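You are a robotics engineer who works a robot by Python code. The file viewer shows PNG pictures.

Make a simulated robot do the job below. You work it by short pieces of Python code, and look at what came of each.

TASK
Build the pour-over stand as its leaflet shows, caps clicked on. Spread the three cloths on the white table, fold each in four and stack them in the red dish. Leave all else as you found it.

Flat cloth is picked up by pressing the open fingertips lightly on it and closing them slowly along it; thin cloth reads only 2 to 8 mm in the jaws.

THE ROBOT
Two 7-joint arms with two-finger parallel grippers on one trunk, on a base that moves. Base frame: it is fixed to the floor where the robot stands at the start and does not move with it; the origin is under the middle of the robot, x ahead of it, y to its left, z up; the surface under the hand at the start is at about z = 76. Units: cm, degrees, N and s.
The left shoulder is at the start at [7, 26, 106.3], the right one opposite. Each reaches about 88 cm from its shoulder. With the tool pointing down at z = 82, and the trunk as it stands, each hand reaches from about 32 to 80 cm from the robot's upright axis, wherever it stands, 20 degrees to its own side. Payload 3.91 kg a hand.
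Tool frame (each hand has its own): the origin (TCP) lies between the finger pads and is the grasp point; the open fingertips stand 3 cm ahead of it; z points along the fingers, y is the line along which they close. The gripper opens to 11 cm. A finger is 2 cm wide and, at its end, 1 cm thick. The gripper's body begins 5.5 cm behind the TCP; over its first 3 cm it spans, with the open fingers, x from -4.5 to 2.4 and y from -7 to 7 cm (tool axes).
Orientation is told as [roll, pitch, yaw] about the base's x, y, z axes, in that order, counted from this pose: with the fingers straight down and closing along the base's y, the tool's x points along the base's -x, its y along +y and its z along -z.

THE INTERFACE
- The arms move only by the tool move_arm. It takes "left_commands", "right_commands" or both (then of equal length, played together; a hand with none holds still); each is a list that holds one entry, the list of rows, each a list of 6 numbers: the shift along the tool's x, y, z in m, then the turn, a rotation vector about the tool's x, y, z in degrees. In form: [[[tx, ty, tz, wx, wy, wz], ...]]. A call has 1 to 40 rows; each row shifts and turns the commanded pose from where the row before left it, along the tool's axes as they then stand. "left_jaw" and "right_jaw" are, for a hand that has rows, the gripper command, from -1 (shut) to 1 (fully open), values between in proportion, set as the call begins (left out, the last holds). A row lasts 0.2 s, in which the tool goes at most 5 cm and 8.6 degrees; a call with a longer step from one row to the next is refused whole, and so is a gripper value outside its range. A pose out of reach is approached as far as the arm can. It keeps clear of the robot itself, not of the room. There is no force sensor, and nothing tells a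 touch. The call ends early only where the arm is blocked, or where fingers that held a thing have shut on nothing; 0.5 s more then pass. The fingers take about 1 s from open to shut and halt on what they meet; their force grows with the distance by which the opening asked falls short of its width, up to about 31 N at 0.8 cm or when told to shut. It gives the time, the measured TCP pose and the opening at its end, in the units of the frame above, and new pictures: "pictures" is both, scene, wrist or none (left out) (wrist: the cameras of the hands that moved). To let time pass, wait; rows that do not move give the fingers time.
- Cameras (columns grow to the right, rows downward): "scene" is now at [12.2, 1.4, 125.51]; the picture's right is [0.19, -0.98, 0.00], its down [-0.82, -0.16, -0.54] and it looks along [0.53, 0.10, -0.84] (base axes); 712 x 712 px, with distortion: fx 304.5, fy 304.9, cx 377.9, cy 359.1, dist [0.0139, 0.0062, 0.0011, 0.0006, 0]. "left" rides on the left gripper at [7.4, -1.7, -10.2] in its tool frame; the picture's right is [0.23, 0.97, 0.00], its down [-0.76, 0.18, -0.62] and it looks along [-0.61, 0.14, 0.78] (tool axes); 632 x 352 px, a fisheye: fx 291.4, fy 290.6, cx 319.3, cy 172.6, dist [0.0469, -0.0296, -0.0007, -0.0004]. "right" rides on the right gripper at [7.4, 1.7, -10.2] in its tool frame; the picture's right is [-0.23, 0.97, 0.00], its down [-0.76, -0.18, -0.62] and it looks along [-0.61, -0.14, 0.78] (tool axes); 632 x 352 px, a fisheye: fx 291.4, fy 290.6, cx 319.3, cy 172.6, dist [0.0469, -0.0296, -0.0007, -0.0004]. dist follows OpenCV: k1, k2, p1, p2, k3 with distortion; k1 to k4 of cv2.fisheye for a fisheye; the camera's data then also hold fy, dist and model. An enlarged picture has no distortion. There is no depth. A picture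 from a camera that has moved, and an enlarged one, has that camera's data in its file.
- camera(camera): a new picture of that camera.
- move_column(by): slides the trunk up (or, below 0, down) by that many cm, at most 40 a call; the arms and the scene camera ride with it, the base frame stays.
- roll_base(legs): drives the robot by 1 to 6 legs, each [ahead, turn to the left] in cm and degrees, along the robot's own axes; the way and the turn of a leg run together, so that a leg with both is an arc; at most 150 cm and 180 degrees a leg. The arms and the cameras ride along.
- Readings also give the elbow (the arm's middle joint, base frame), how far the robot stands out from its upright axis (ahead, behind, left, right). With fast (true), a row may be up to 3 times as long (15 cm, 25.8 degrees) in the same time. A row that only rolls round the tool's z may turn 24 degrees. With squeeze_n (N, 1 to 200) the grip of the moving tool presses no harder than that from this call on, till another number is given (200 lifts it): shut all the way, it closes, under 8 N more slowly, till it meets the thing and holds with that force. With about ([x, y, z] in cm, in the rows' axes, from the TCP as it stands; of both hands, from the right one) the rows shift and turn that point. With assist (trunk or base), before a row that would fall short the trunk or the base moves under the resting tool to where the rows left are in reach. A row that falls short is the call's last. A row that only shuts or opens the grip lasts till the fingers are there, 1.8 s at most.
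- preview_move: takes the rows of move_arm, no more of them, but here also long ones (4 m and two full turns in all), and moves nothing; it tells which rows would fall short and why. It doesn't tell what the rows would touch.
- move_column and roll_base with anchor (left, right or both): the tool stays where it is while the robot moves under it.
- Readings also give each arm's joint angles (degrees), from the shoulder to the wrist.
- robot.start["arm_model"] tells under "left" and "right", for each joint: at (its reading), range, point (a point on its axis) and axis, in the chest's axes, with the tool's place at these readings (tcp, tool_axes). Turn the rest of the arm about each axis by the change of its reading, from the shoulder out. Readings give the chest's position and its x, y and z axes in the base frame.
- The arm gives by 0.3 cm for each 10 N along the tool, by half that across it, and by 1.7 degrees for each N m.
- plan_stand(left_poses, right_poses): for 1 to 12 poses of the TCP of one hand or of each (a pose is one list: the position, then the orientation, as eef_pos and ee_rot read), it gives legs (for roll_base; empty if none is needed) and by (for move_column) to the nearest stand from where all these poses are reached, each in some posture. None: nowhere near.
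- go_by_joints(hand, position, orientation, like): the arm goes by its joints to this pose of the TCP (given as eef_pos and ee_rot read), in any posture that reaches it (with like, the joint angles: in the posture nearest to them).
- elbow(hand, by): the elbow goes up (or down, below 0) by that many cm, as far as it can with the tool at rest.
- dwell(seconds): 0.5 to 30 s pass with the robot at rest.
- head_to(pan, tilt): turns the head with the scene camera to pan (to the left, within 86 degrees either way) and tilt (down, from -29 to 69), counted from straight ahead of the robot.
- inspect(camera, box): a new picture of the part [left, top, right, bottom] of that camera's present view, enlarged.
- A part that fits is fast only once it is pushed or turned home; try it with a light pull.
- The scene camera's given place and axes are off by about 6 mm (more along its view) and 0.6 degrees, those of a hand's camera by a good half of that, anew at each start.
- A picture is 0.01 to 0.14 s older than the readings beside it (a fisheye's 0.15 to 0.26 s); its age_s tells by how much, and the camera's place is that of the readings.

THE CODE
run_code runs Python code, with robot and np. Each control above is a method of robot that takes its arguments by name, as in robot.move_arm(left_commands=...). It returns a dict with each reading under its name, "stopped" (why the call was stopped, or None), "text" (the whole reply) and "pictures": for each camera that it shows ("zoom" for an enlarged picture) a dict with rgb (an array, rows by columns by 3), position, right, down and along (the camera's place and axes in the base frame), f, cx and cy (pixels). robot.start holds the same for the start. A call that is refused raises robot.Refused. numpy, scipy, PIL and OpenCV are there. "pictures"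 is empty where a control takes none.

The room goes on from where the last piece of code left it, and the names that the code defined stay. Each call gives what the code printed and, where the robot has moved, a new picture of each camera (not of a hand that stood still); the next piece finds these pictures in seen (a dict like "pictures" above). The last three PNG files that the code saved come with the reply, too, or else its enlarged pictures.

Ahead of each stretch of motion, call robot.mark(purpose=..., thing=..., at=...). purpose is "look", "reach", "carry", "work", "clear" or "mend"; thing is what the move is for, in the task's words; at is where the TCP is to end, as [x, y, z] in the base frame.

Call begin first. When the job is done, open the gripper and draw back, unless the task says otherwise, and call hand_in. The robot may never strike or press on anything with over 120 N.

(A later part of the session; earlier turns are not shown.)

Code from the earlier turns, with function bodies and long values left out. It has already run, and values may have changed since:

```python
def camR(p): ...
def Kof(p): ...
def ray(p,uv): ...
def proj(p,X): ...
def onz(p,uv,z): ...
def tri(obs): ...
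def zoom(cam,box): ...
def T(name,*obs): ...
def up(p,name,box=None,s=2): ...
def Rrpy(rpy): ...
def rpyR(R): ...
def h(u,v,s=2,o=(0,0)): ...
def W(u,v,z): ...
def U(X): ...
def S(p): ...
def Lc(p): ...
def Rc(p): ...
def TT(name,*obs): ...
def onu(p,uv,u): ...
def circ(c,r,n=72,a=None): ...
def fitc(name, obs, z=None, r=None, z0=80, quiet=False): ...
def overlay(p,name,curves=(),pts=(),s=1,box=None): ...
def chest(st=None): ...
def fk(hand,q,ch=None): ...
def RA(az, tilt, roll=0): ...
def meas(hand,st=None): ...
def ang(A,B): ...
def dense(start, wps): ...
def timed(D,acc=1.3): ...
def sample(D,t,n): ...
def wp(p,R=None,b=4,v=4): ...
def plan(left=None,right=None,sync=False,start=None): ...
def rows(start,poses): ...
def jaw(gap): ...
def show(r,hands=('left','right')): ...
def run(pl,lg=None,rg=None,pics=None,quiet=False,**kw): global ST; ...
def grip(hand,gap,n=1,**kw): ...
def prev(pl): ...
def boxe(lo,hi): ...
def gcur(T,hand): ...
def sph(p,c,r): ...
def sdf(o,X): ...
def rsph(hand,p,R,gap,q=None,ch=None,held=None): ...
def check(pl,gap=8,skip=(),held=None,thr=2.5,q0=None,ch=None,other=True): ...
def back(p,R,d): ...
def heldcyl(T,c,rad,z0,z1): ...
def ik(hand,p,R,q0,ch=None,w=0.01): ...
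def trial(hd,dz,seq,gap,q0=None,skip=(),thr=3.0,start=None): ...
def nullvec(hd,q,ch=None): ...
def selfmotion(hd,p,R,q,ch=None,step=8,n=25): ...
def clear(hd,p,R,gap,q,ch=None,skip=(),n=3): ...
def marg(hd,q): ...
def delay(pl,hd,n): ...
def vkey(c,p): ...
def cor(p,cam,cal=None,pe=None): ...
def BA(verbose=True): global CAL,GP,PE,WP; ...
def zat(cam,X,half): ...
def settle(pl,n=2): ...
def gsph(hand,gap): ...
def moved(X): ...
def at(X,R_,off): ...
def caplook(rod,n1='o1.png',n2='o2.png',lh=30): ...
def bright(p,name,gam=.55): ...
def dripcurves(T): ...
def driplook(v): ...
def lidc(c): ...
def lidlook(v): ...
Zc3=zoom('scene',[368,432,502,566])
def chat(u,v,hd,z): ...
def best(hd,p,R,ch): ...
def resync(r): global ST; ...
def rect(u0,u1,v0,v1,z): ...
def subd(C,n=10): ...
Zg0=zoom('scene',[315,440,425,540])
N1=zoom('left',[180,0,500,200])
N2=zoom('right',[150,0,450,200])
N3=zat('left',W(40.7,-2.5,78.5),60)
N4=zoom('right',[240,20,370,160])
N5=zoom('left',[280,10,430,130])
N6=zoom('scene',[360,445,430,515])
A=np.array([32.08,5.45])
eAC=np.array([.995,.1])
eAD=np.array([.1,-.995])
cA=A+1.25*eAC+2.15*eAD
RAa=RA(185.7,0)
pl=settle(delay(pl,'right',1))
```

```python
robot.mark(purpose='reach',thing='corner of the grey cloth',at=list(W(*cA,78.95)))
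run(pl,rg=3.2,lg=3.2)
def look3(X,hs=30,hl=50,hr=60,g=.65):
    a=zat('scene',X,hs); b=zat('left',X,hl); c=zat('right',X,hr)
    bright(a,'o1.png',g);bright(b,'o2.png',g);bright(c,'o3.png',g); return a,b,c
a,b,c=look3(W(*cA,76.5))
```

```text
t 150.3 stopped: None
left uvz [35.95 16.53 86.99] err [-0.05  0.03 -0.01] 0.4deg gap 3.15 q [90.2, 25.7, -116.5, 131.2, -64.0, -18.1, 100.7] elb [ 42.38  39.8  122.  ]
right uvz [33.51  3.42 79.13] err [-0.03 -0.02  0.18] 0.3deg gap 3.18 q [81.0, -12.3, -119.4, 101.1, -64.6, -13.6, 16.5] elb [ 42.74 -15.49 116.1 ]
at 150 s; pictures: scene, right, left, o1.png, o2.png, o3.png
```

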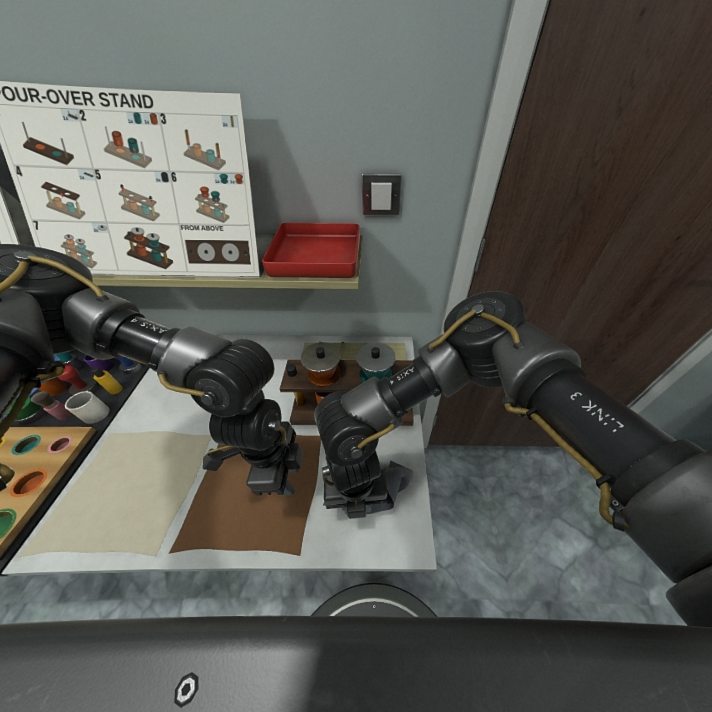

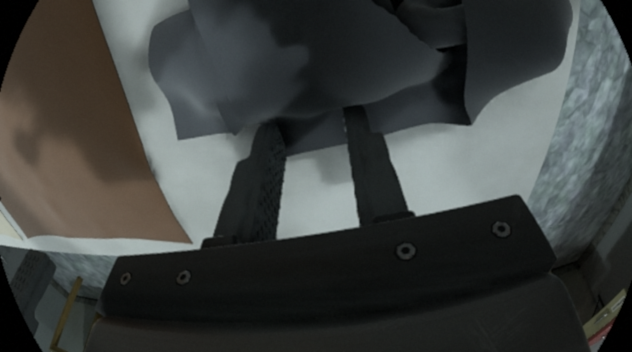

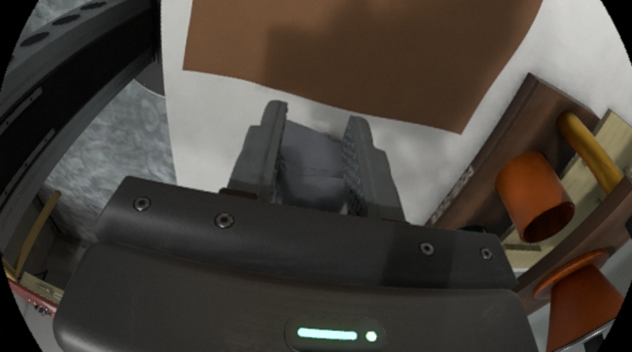

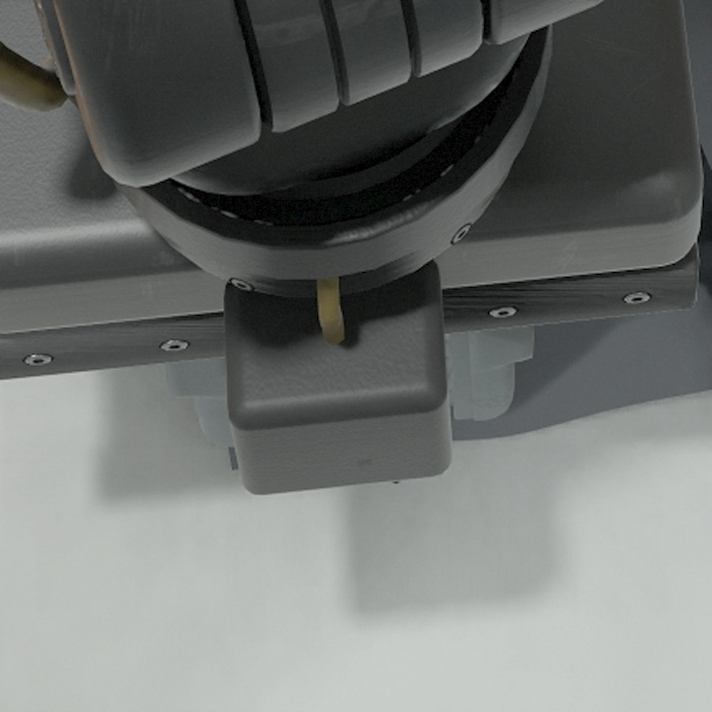

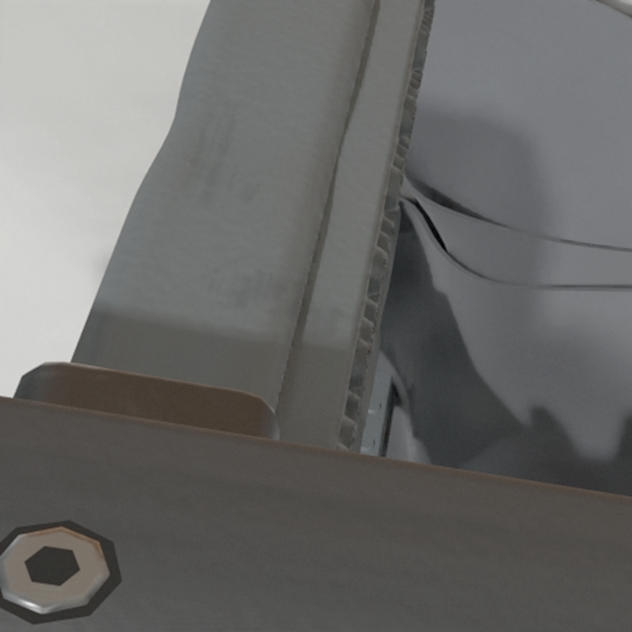

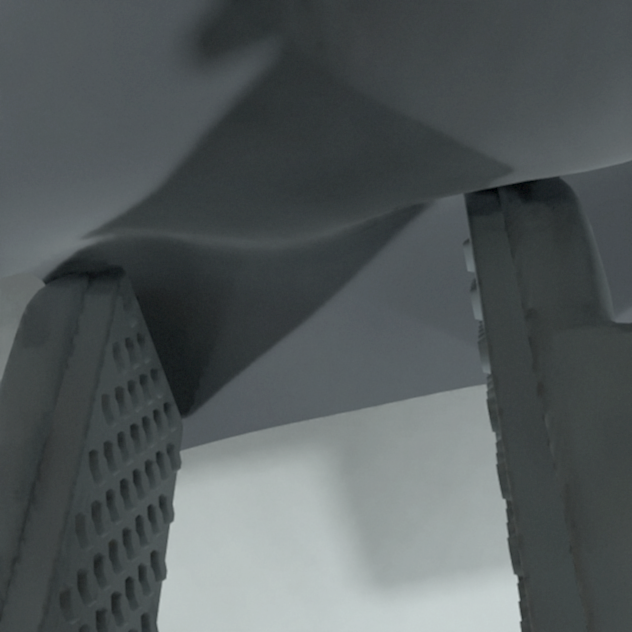

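```python
robot.mark(purpose='work',thing='corner of the grey cloth',at=list(W(*cA,78.95)))
r=grip('right',0,n=5,squeeze_n=7)
c=zat('right',W(*cA,77),70); bright(c,'o1.png',.6)
```

```text
t 153.5 stopped: None
right uvz [33.54  3.42 79.13] err [ 0.   -0.02  0.18] 0.1deg gap 0.24 q [81.0, -12.3, -119.4, 101.1, -64.7, -13.8, 16.7] elb [ 42.71 -15.4  116.1 ]
at 154 s; pictures: scene, right, o1.png
```

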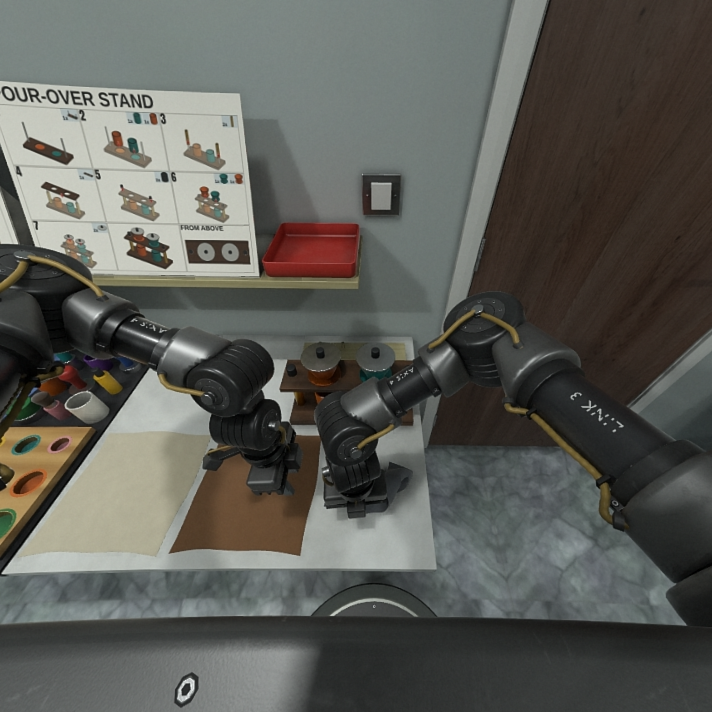

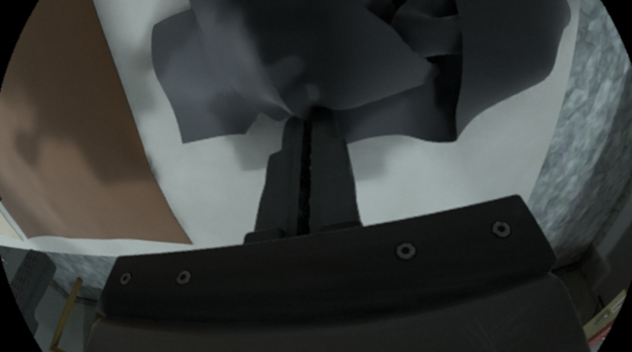

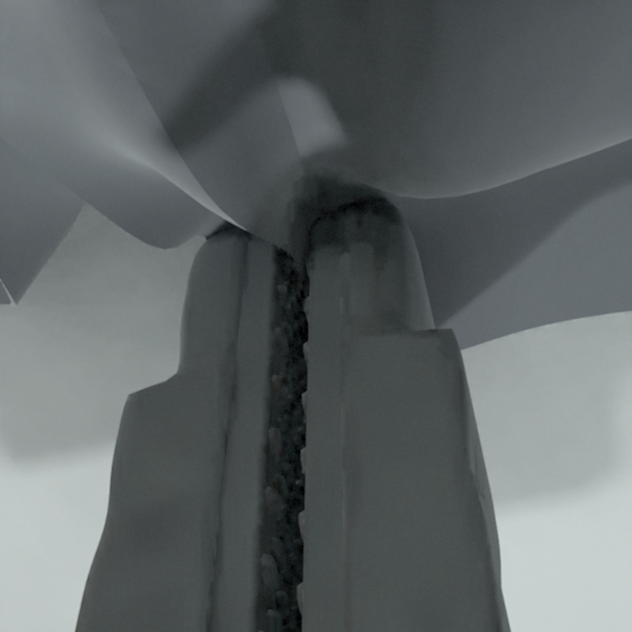

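```python
robot.mark(purpose='work',thing='grey cloth',at=list(W(37,-5,84)))
pl=settle(plan(right=[wp(W(*cA,82),RAa,2,1.5),wp(W(37,-5,84),RA(210,0),v=2.5)])); check(pl,.3,skip=('grey',))
run(pl,rg=0,squeeze_n=20)
a=zoom('scene',[305,440,425,540]); b=zat('left',W(37,8,77),60); c=zoom('right',[100,0,450,250])
bright(a,'o1.png',.6);bright(b,'o2.png',.6);bright(c,'o3.png',.6)
```

```text
right 10 rows; q end [  90.    1. -120.  114.  -62.  -12.  -10.] ikerr 0.01 elb [ 44.77 -24.01 121.81] j5 [ 38.47  -4.45 110.6 ]
  arms apart (3.8, 0, 'wrist', 'j5')
  close: r finger-table 1.1@0
t 155.6 stopped: None
right uvz [37.   -5.03 83.99] err [ 0.   -0.03 -0.01] 0.4deg gap 0.21 q [89.6, 1.0, -119.3, 114.1, -63.3, -11.7, -9.7] elb [ 44.78 -24.07 121.5 ]
at 156 s; pictures: scene, right, o1.png, o2.png, o3.png
```

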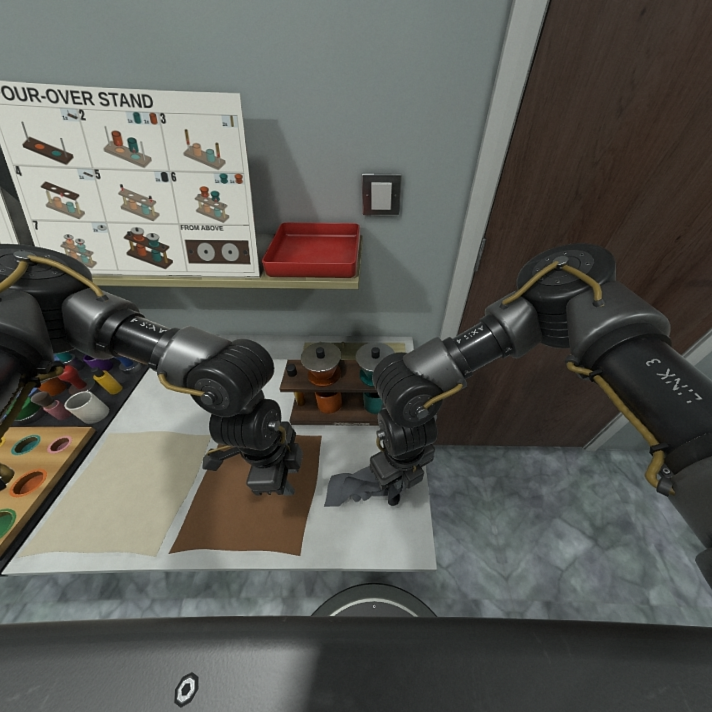

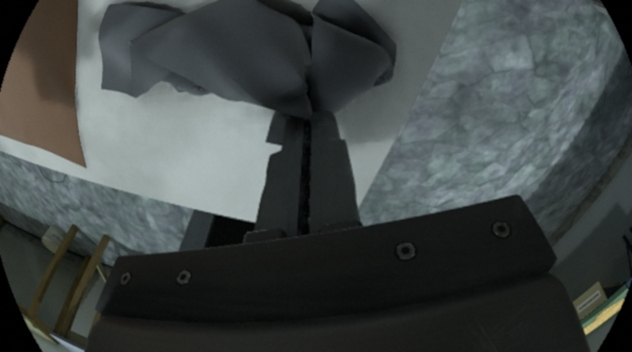

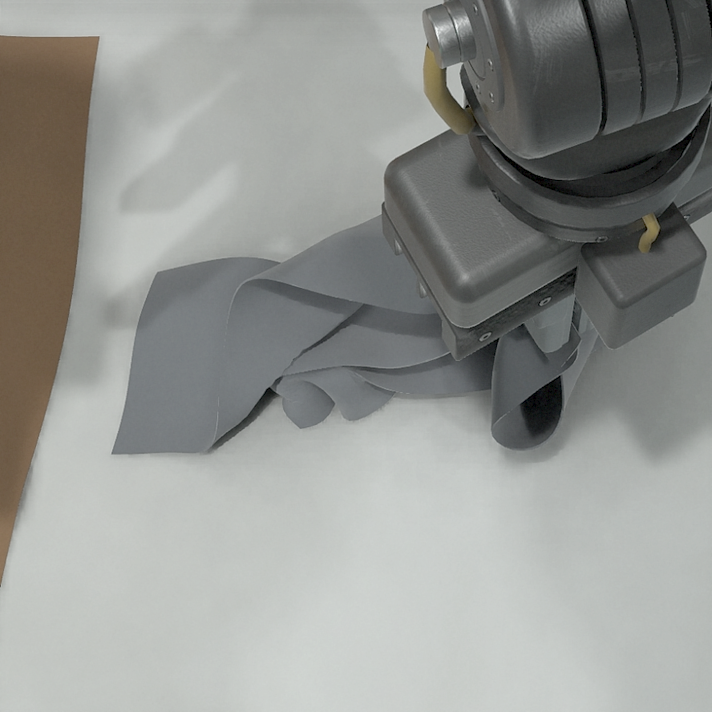

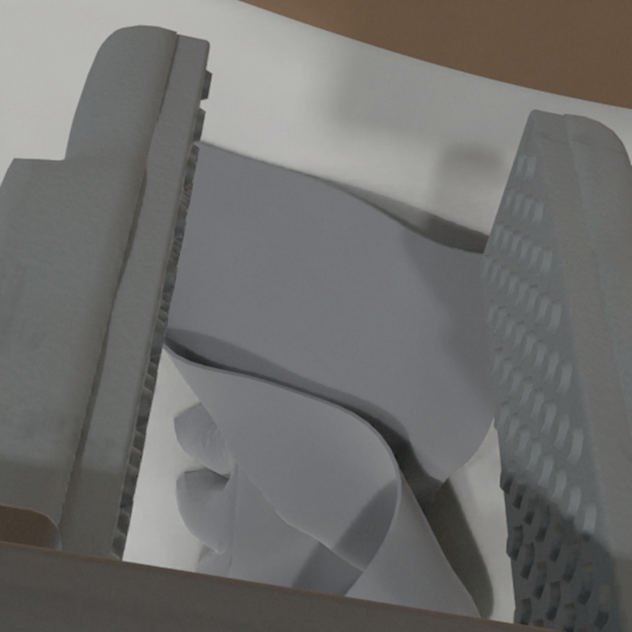

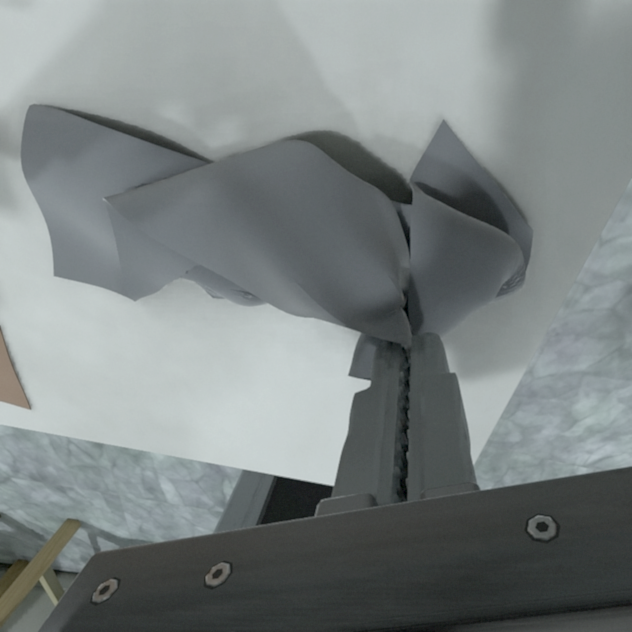

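```python
Cc=U(onz(S(a),(112,454),76.1))[:2]; C2=U(onz(S(a),(140,330),76.3))[:2]; print(Cc,C2)
e1=(C2-Cc)/np.linalg.norm(C2-Cc); e2=np.array([e1[1],-e1[0]]); azC=np.degrees(np.arctan2(e2[1],e2[0])); print(azC)
cC=Cc+2.05*np.array([1,0])+np.array([0,-1.4]); RC=RA(-92,0)
pl=plan(left=[wp(W(*cC,83),RC,2,3),wp(W(*cC,80),RC,.5,2),wp(W(*cC,78.97),RC,v=.6)]); check(pl,3.2,skip=('grey',))
robot.mark(purpose='reach',thing='second corner of the grey cloth',at=list(W(*cC,78.97)))
run(pl)
robot.mark(purpose='work',thing='second corner of the grey cloth',at=list(W(*cC,78.97)))
grip('left',0,n=3,squeeze_n=7)
b=zat('left',W(*cC,77),70); c=zoom('right',[60,0,300,160]); bright(b,'o1.png',.6); bright(c,'o2.png',.6)
```

```text
[33.8  10.63] [38.08 10.1 ]
-97.0850067007959
left 7 rows; q end [  81.    8. -120.  114.  -65.  -21.  102.] ikerr 0.01 elb [ 44.15  28.8  115.59] j5 [ 38.54   8.57 105.21]
  arms apart (2.6, 3, 'j5', 'j5')
  close: l finger-table 0.1@6
t 157.4 stopped: None
left uvz [35.84  9.16 79.2 ] err [-0.01 -0.07  0.23] 0.3deg gap 3.15 q [80.7, 8.4, -119.6, 114.6, -64.9, -21.2, 102.1] elb [ 44.12  28.83 115.7 ]
t 160.4 stopped: None
left uvz [35.81  9.13 79.22] err [-0.04 -0.09  0.25] 0.3deg gap 0.24 q [80.7, 8.5, -119.4, 114.5, -65.0, -20.7, 101.6] elb [ 44.15  28.73 115.7 ]
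at 160 s; pictures: scene, left, o1.png, o2.png
```

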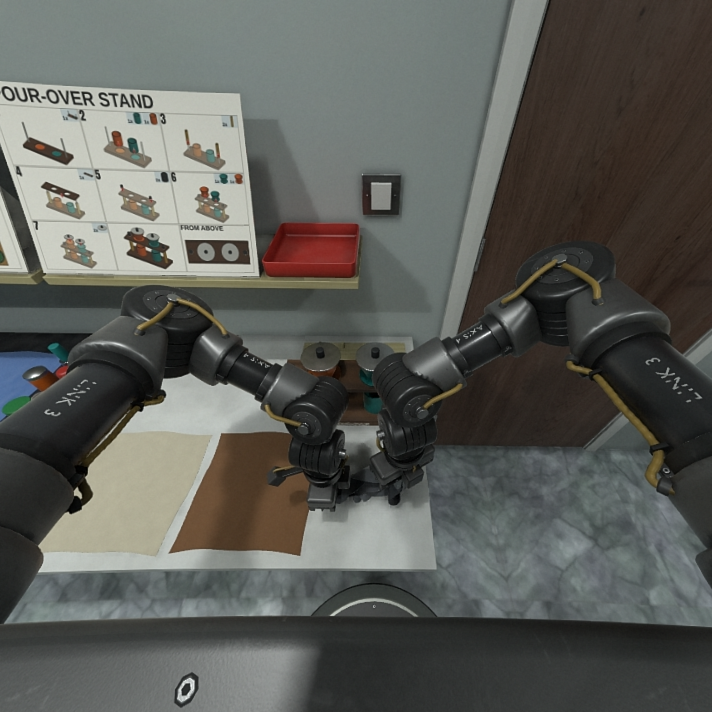

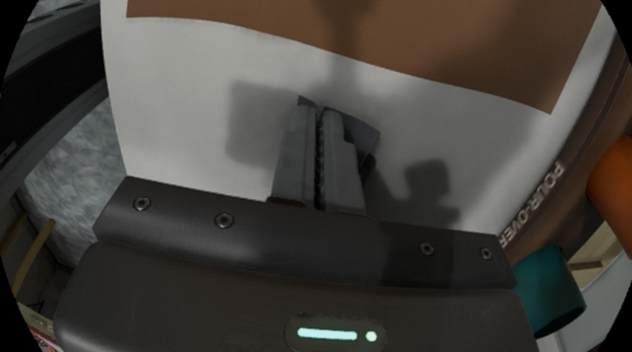

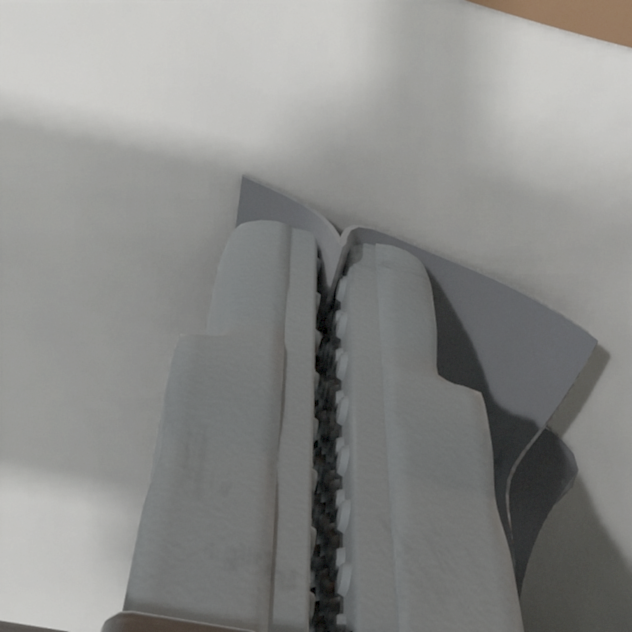

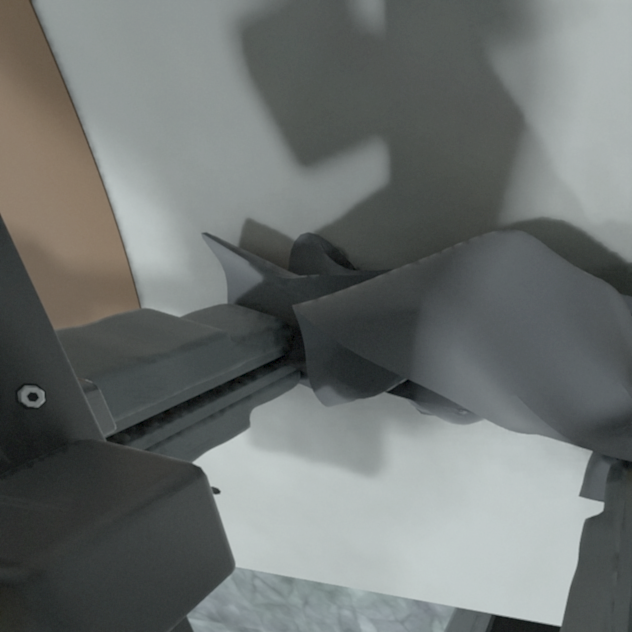

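```python
RL=RA(-90,0); RR=RA(275.7,0)
sl=[wp(W(*cC,83),RC,2,2),wp(W(38,10.5,93),RL,5,3),wp(W(42,10.5,106),RL,v=3)]
sr=[wp(W(37,-6,86),RA(215,0),2,2),wp(W(38,-9,94),RA(250,0),5,3),wp(W(42,-9.5,106),RR,v=3)]
pl=settle(plan(left=sl,right=sr,sync=True),3); check(pl,.3,skip=('grey',)); print(prev(pl))
print([round(float(np.linalg.norm(a_[0]-b_[0])),1) for a_,b_ in zip(pl['left'],pl['right'])])
```

```text
left 17 rows; q end [ 114.   17. -102.  122.  -74.   17.  106.] ikerr 0.01 elb [ 41.24  33.88 137.7 ] j5 [ 39.84  11.11 132.43]
right 17 rows; q end [ 120.   13. -110.  121.  -64.   18.  -79.] ikerr 0.01 elb [ 39.97 -32.   140.9 ] j5 [ 39.67 -10.21 132.37]
  arms apart (3.5, 0, 'j5', 'j5')
  close: l finger-table 0.9@0
every row is in reach
[15.5, 16.1, 16.5, 16.9, 17.5, 18.1, 18.7, 19.2, 19.6, 19.7, 19.8, 19.9, 20.0, 20.0, 20.0, 20.0, 20.0]
at 160 s; pictures: scene
```

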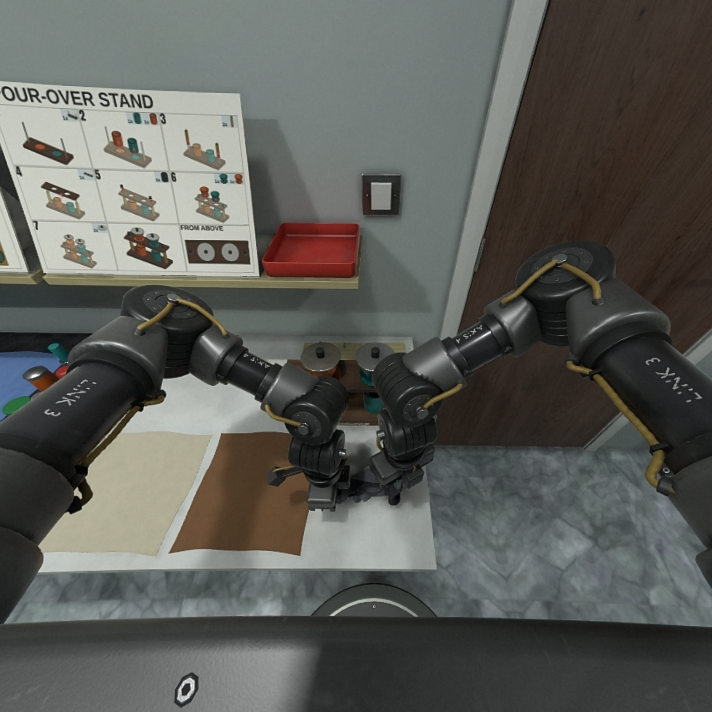

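```python
robot.mark(purpose='work',thing='grey cloth',at=list(W(42,10.5,106)))
run(pl,lg=0,rg=0,squeeze_n=20)
a=zoom('scene',[270,350,470,550]); bright(a,'o1.png',.65)
```

```text
t 163.9 stopped: None
left uvz [ 42.    10.44 106.  ] err [ 0.   -0.06  0.  ] 0.2deg gap 0.21 q [117.2, 15.7, -106.2, 122.6, -69.0, 17.4, 106.5] elb [ 40.64  33.29 139.5 ]
right uvz [ 42.    -9.52 105.97] err [ 0.   -0.02 -0.03] 0.3deg gap 0.21 q [119.5, 13.2, -109.4, 121.6, -64.9, 18.1, -78.6] elb [ 40.11 -31.92 140.8 ]
at 164 s; pictures: scene, right, left, o1.png
```

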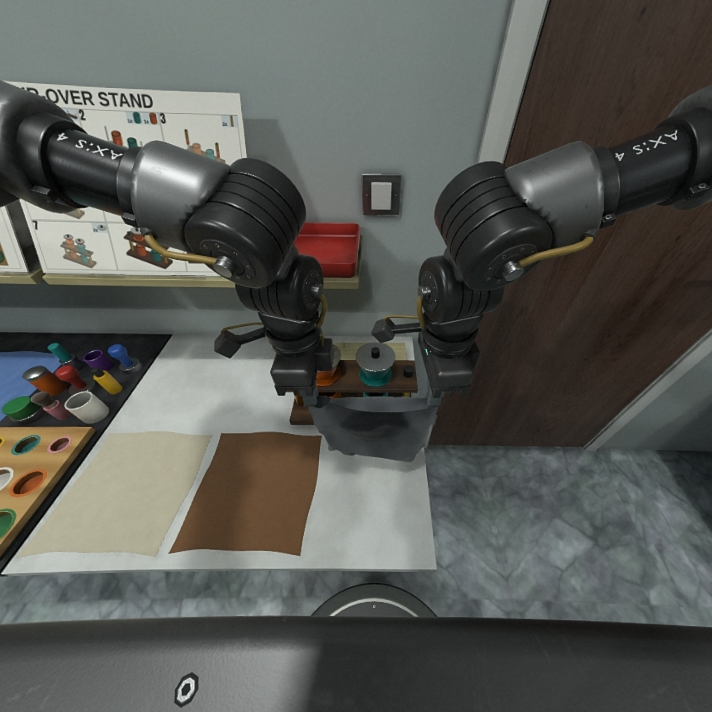

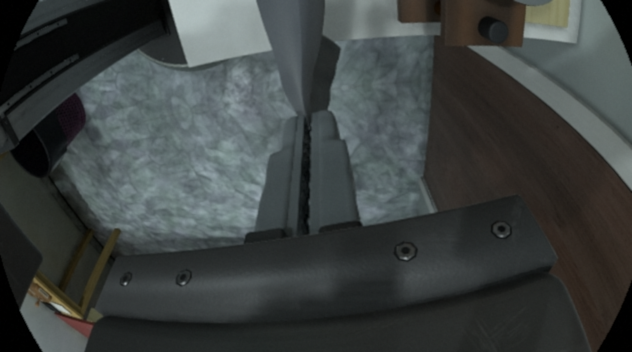

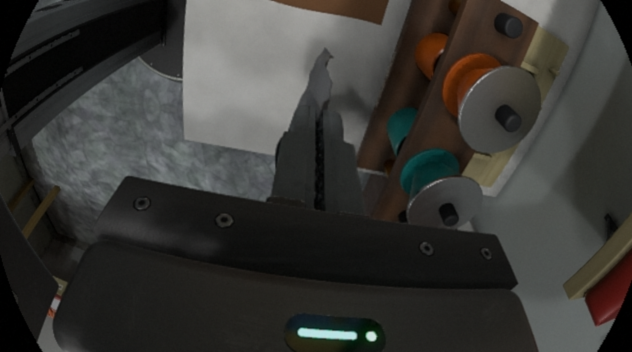

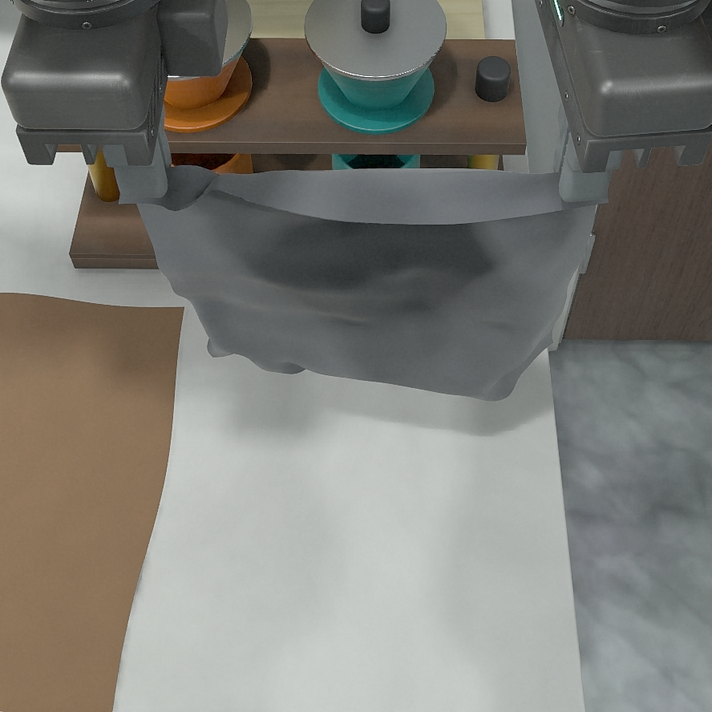

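```python
for uv in[(500,398),(212,352),(300,373),(380,168),(400,224),(594,235)]: print(uv,onu(S(a),uv,42))
a2=zoom('scene',[305,390,385,470]); b=zoom('left',[280,30,380,130]); c=zoom('right',[220,0,400,130])
bright(a2,'o1.png',.6);bright(b,'o2.png',.6);bright(c,'o3.png',.6)
```

```text
(500, 398) [42.   -7.88 79.93]
(212, 352) [42.    9.3  85.77]
(300, 373) [42.    4.33 83.16]
(380, 168) [ 42.    -0.35 103.85]
(400, 224) [42.   -1.35 99.25]
(594, 235) [ 42.   -10.96  98.39]
at 165 s; pictures: o1.png, o2.png, o3.png
```

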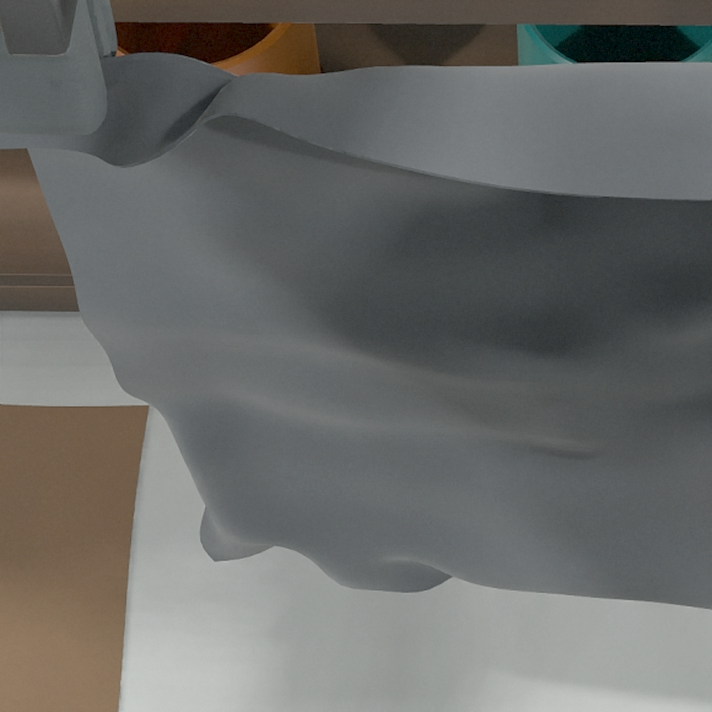

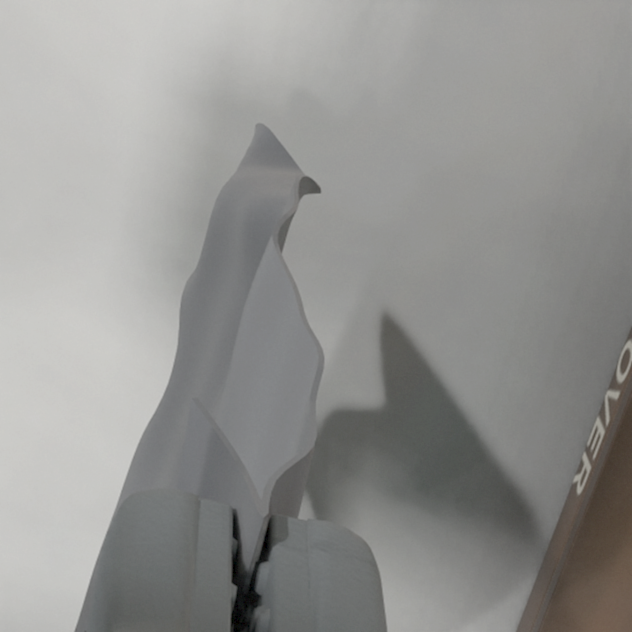

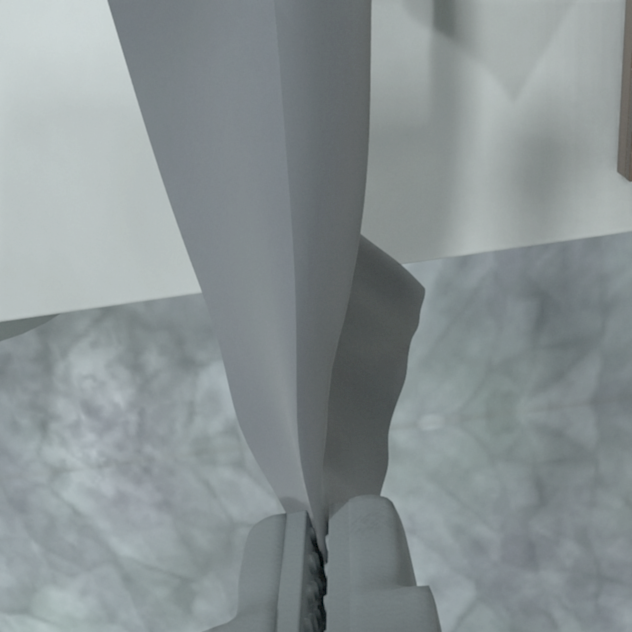

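```python
vl,vr=11.2,-10.3
def lay(v,R_,zend): return [wp(W(50.3,v,103.3),R_,1.5,3),wp(W(47,v,99.6),R_,2,2.2),wp(W(29.2,v,80.6),R_,1,2.2),wp(W(28.4,v,zend),R_,v=1)]
RR=RA(270,0)
pl=plan(left=lay(vl,RL,79.5),right=lay(vr,RR,79.45),sync=True); check(pl,.3,skip=('grey',)); print(prev(pl))
```

```text
left 19 rows; q end [  81.    4. -127.  128.  -65.  -30.  120.] ikerr 0.01 elb [ 44.23  26.23 115.41] j5 [ 31.71   9.26 105.23]
right 19 rows; q end [  83.    1. -129.  127.  -61.  -29.  -59.] ikerr 0.00 elb [ 44.28 -24.48 116.57] j5 [ 31.59  -8.39 105.26]
  arms apart (5.4, 0, 'flange', 'cam')
  close: r finger-table 0.5@18, l finger-table 0.6@18
every row is in reach
at 165 s; pictures: scene
```

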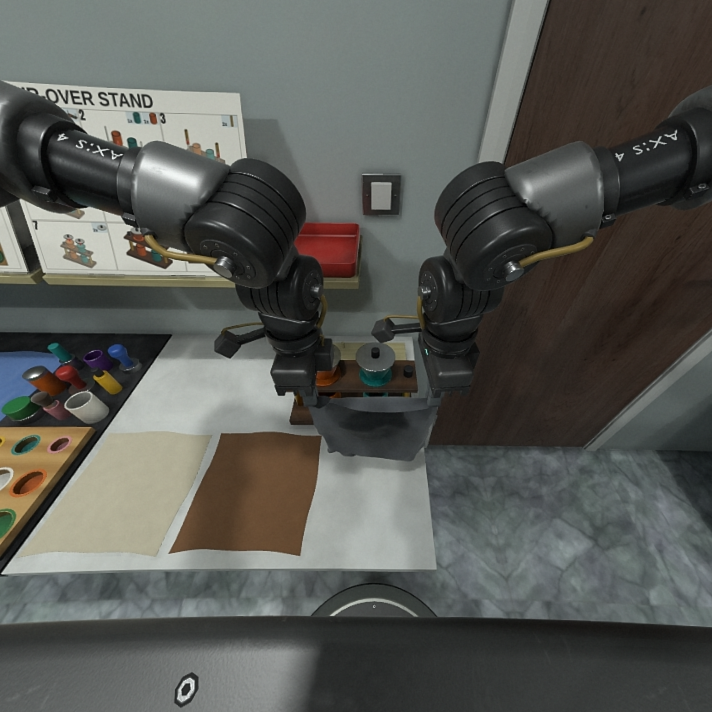

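```python
run(settle(plan(left=[wp(W(49.8,vl,103.3),RL,v=2.2)],right=[wp(W(49.8,vr,103.3),RR,v=2.2)],sync=True),3))
a=zoom('scene',[290,340,450,500]); b=zoom('left',[240,0,420,150]); bright(a,'o1.png',.65); bright(b,'o2.png',.65)
```

```text
t 166.8 stopped: None
left uvz [ 49.74  11.2  103.29] err [-0.06 -0.   -0.01] 0.2deg gap 0.21 q [112.7, 14.8, -111.5, 105.5, -69.6, 16.9, 89.6] elb [ 41.96  32.76 136.6 ]
right uvz [ 49.78 -10.35 103.24] err [-0.02 -0.05 -0.06] 0.3deg gap 0.21 q [114.6, 12.5, -114.8, 104.9, -65.6, 18.2, -89.1] elb [ 41.57 -31.57 137.8 ]
at 167 s; pictures: scene, right, left, o1.png, o2.png
```

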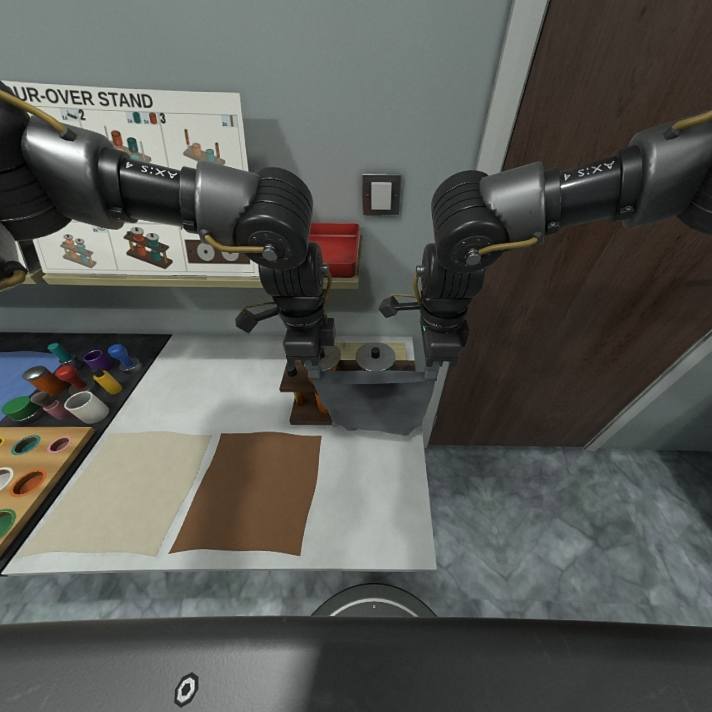

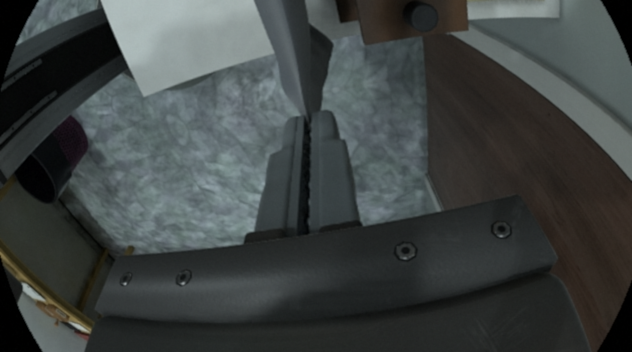

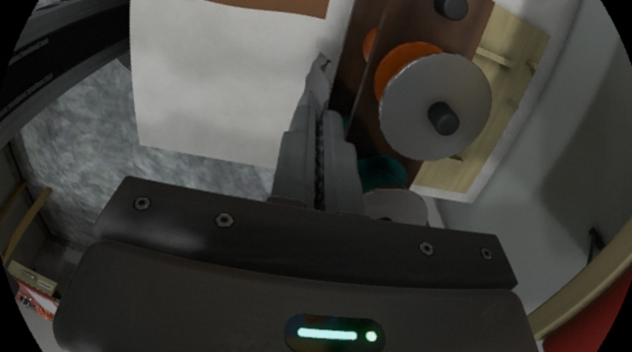

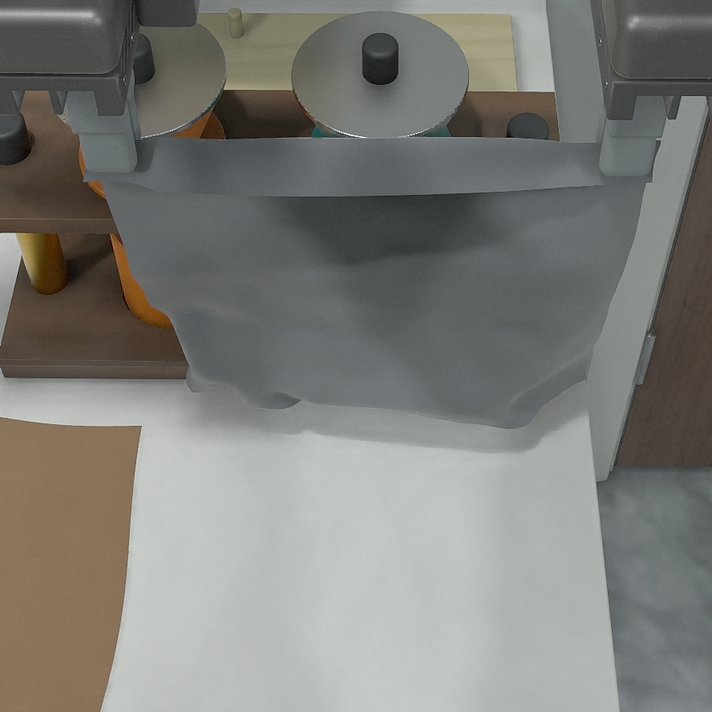

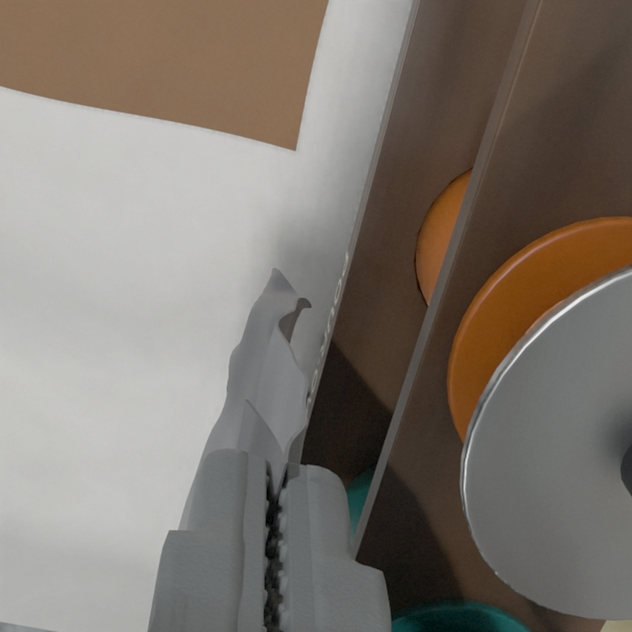

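```python
TT('low corner',(S(a),(192,391)),(Lc(b),(275,268))); print(onu(S(a),(520,428),49.6),onu(S(a),(400,412),49.8))
def lay(v,R_,zend): return [wp(W(49.4,v,101.4),R_,.8,1.5),wp(W(45.8,v,98.4),R_,2,2),wp(W(29,v,80.7),R_,1,2.2),wp(W(28,v,zend),R_,v=1)]
run(settle(plan(left=lay(vl,RL,79.45),right=lay(vr,RR,79.4),sync=True),1))
a=zoom('scene',[290,415,450,575]); bright(a,'o1.png',.65)
```

```text
low corner [50.27  9.94 79.92] [0.08 0.08]
[49.6  -7.76 77.27] [49.8  -1.17 78.57]
t 172.1 stopped: None
left uvz [28.02 11.17 79.44] err [ 0.02 -0.03 -0.01] 0.3deg gap 0.21 q [80.4, 3.6, -126.8, 128.5, -65.3, -30.3, 121.5] elb [ 44.13  25.79 115.2 ]
right uvz [ 28.   -10.36  79.38] err [-0.   -0.06 -0.02] 0.2deg gap 0.21 q [82.3, 0.8, -129.1, 127.4, -61.6, -29.0, -58.4] elb [ 44.21 -24.25 116.3 ]
at 172 s; pictures: scene, right, left, o1.png
```

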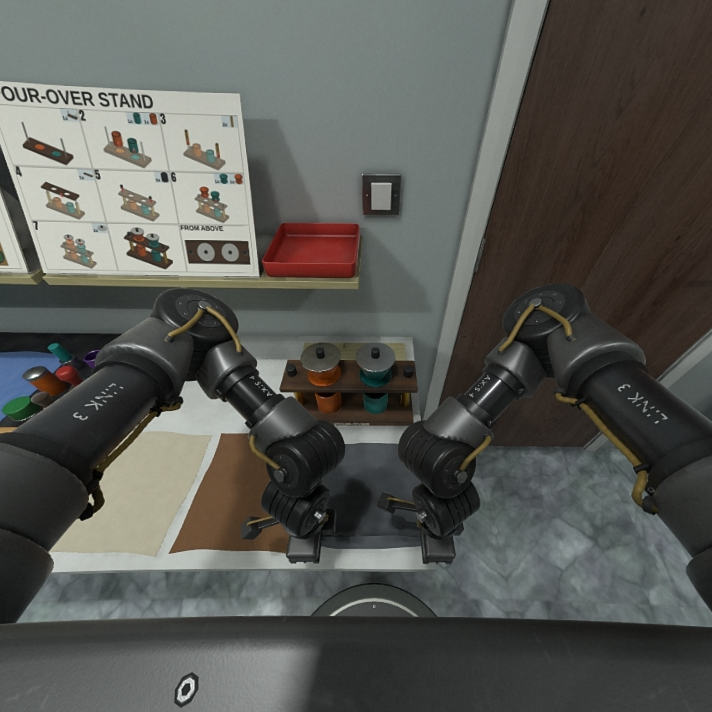

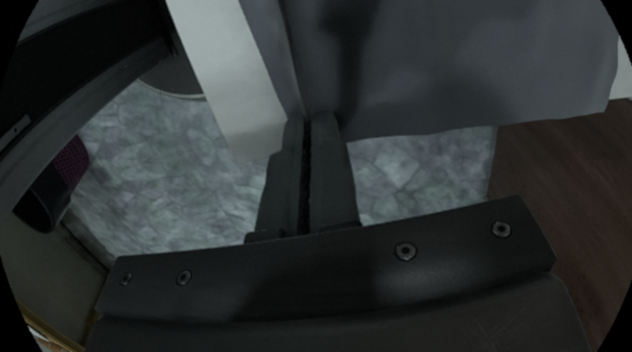

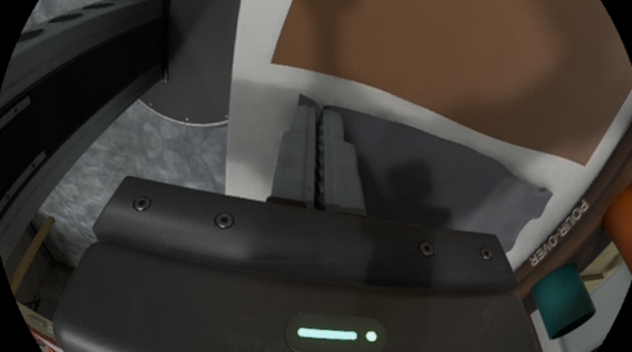

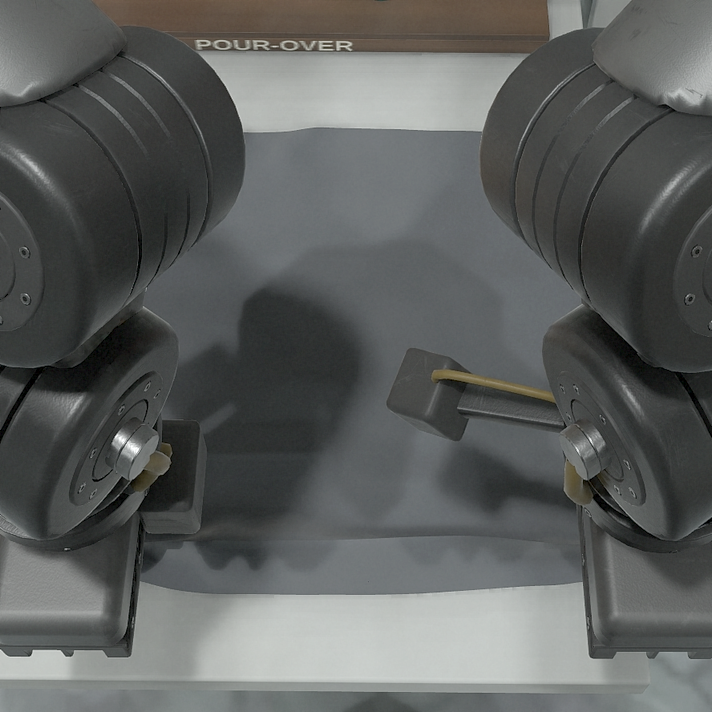

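```python
robot.mark(purpose='clear',thing='grey cloth',at=list(W(30,11,90)))
run(plan(left=[wp(W(28,vl,79.14),RL,v=.5)],right=[wp(W(28,vr,79.07),RR,v=.5)]),quiet=True)
run({'left':[(W(27,vl,79.14),RL),(W(26.4,vl,79.14),RL)],'right':[(W(27,vr,79.07),RR),(W(26.4,vr,79.07),RR)]},lg=3.3,rg=3.3)
RRo=RA(90,0)
pl=plan(left=[wp(W(26.4,vl,83),RL,2,2.5),wp(W(37,19,92),RL)],right=[wp(W(26.4,vr,83),RR,2,2.5),wp(W(31,-14,89),RA(200,0),5,4.6),wp(W(37,-18,92),RRo,v=4.6)])
pl=settle(pl); check(pl,3.3,skip=('grey',)); print(prev(pl))
```

```text
t 173.6 stopped: None
left uvz [26.4  11.17 79.15] err [ 0.   -0.03  0.01] 0.2deg gap 3.3 q [79.1, 1.8, -127.7, 130.3, -66.6, -32.5, 125.5] elb [ 43.98  24.59 114.2 ]
right uvz [ 26.45 -10.33  79.14] err [ 0.05 -0.03  0.07] 0.2deg gap 3.33 q [80.5, -0.5, -128.9, 129.1, -64.2, -31.2, -54.4] elb [ 43.94 -23.39 115.1 ]
left 28 rows; q end [ 102.   25. -119.  134.  -65.   -9.  105.] ikerr 0.00 elb [ 42.17  39.38 128.85] j5 [ 38.18  18.68 118.66]
right 28 rows; q end [ 106.   20. -126.  134.  -58.   -9.  106.] ikerr 0.00 elb [ 42.41 -36.91 131.29] j5 [ 38.14 -17.67 118.67]
  arms apart (6.1, 0, 'j5', 'j5')
  close: l finger-table 1.3@0, r finger-table 1.3@0
every row is in reach
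at 174 s; pictures: scene, right, left
```

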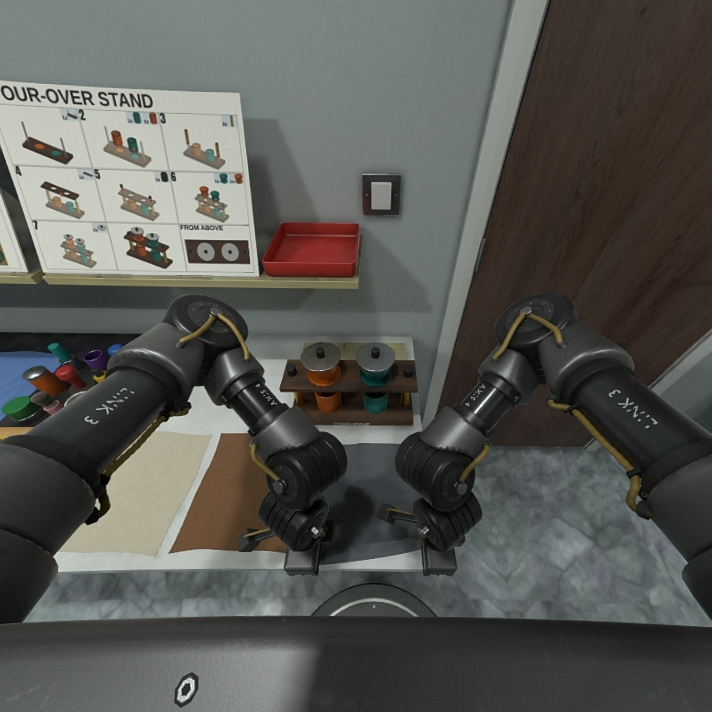

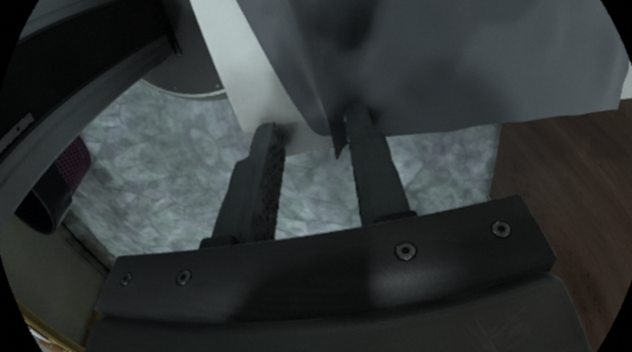

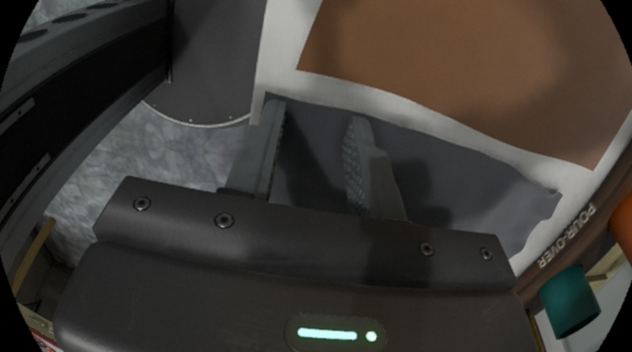

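```python
c=zoom('right',[230,40,410,200]); bright(c,'o1.png',.55)
```

```text
at 174 s; pictures: o1.png
```

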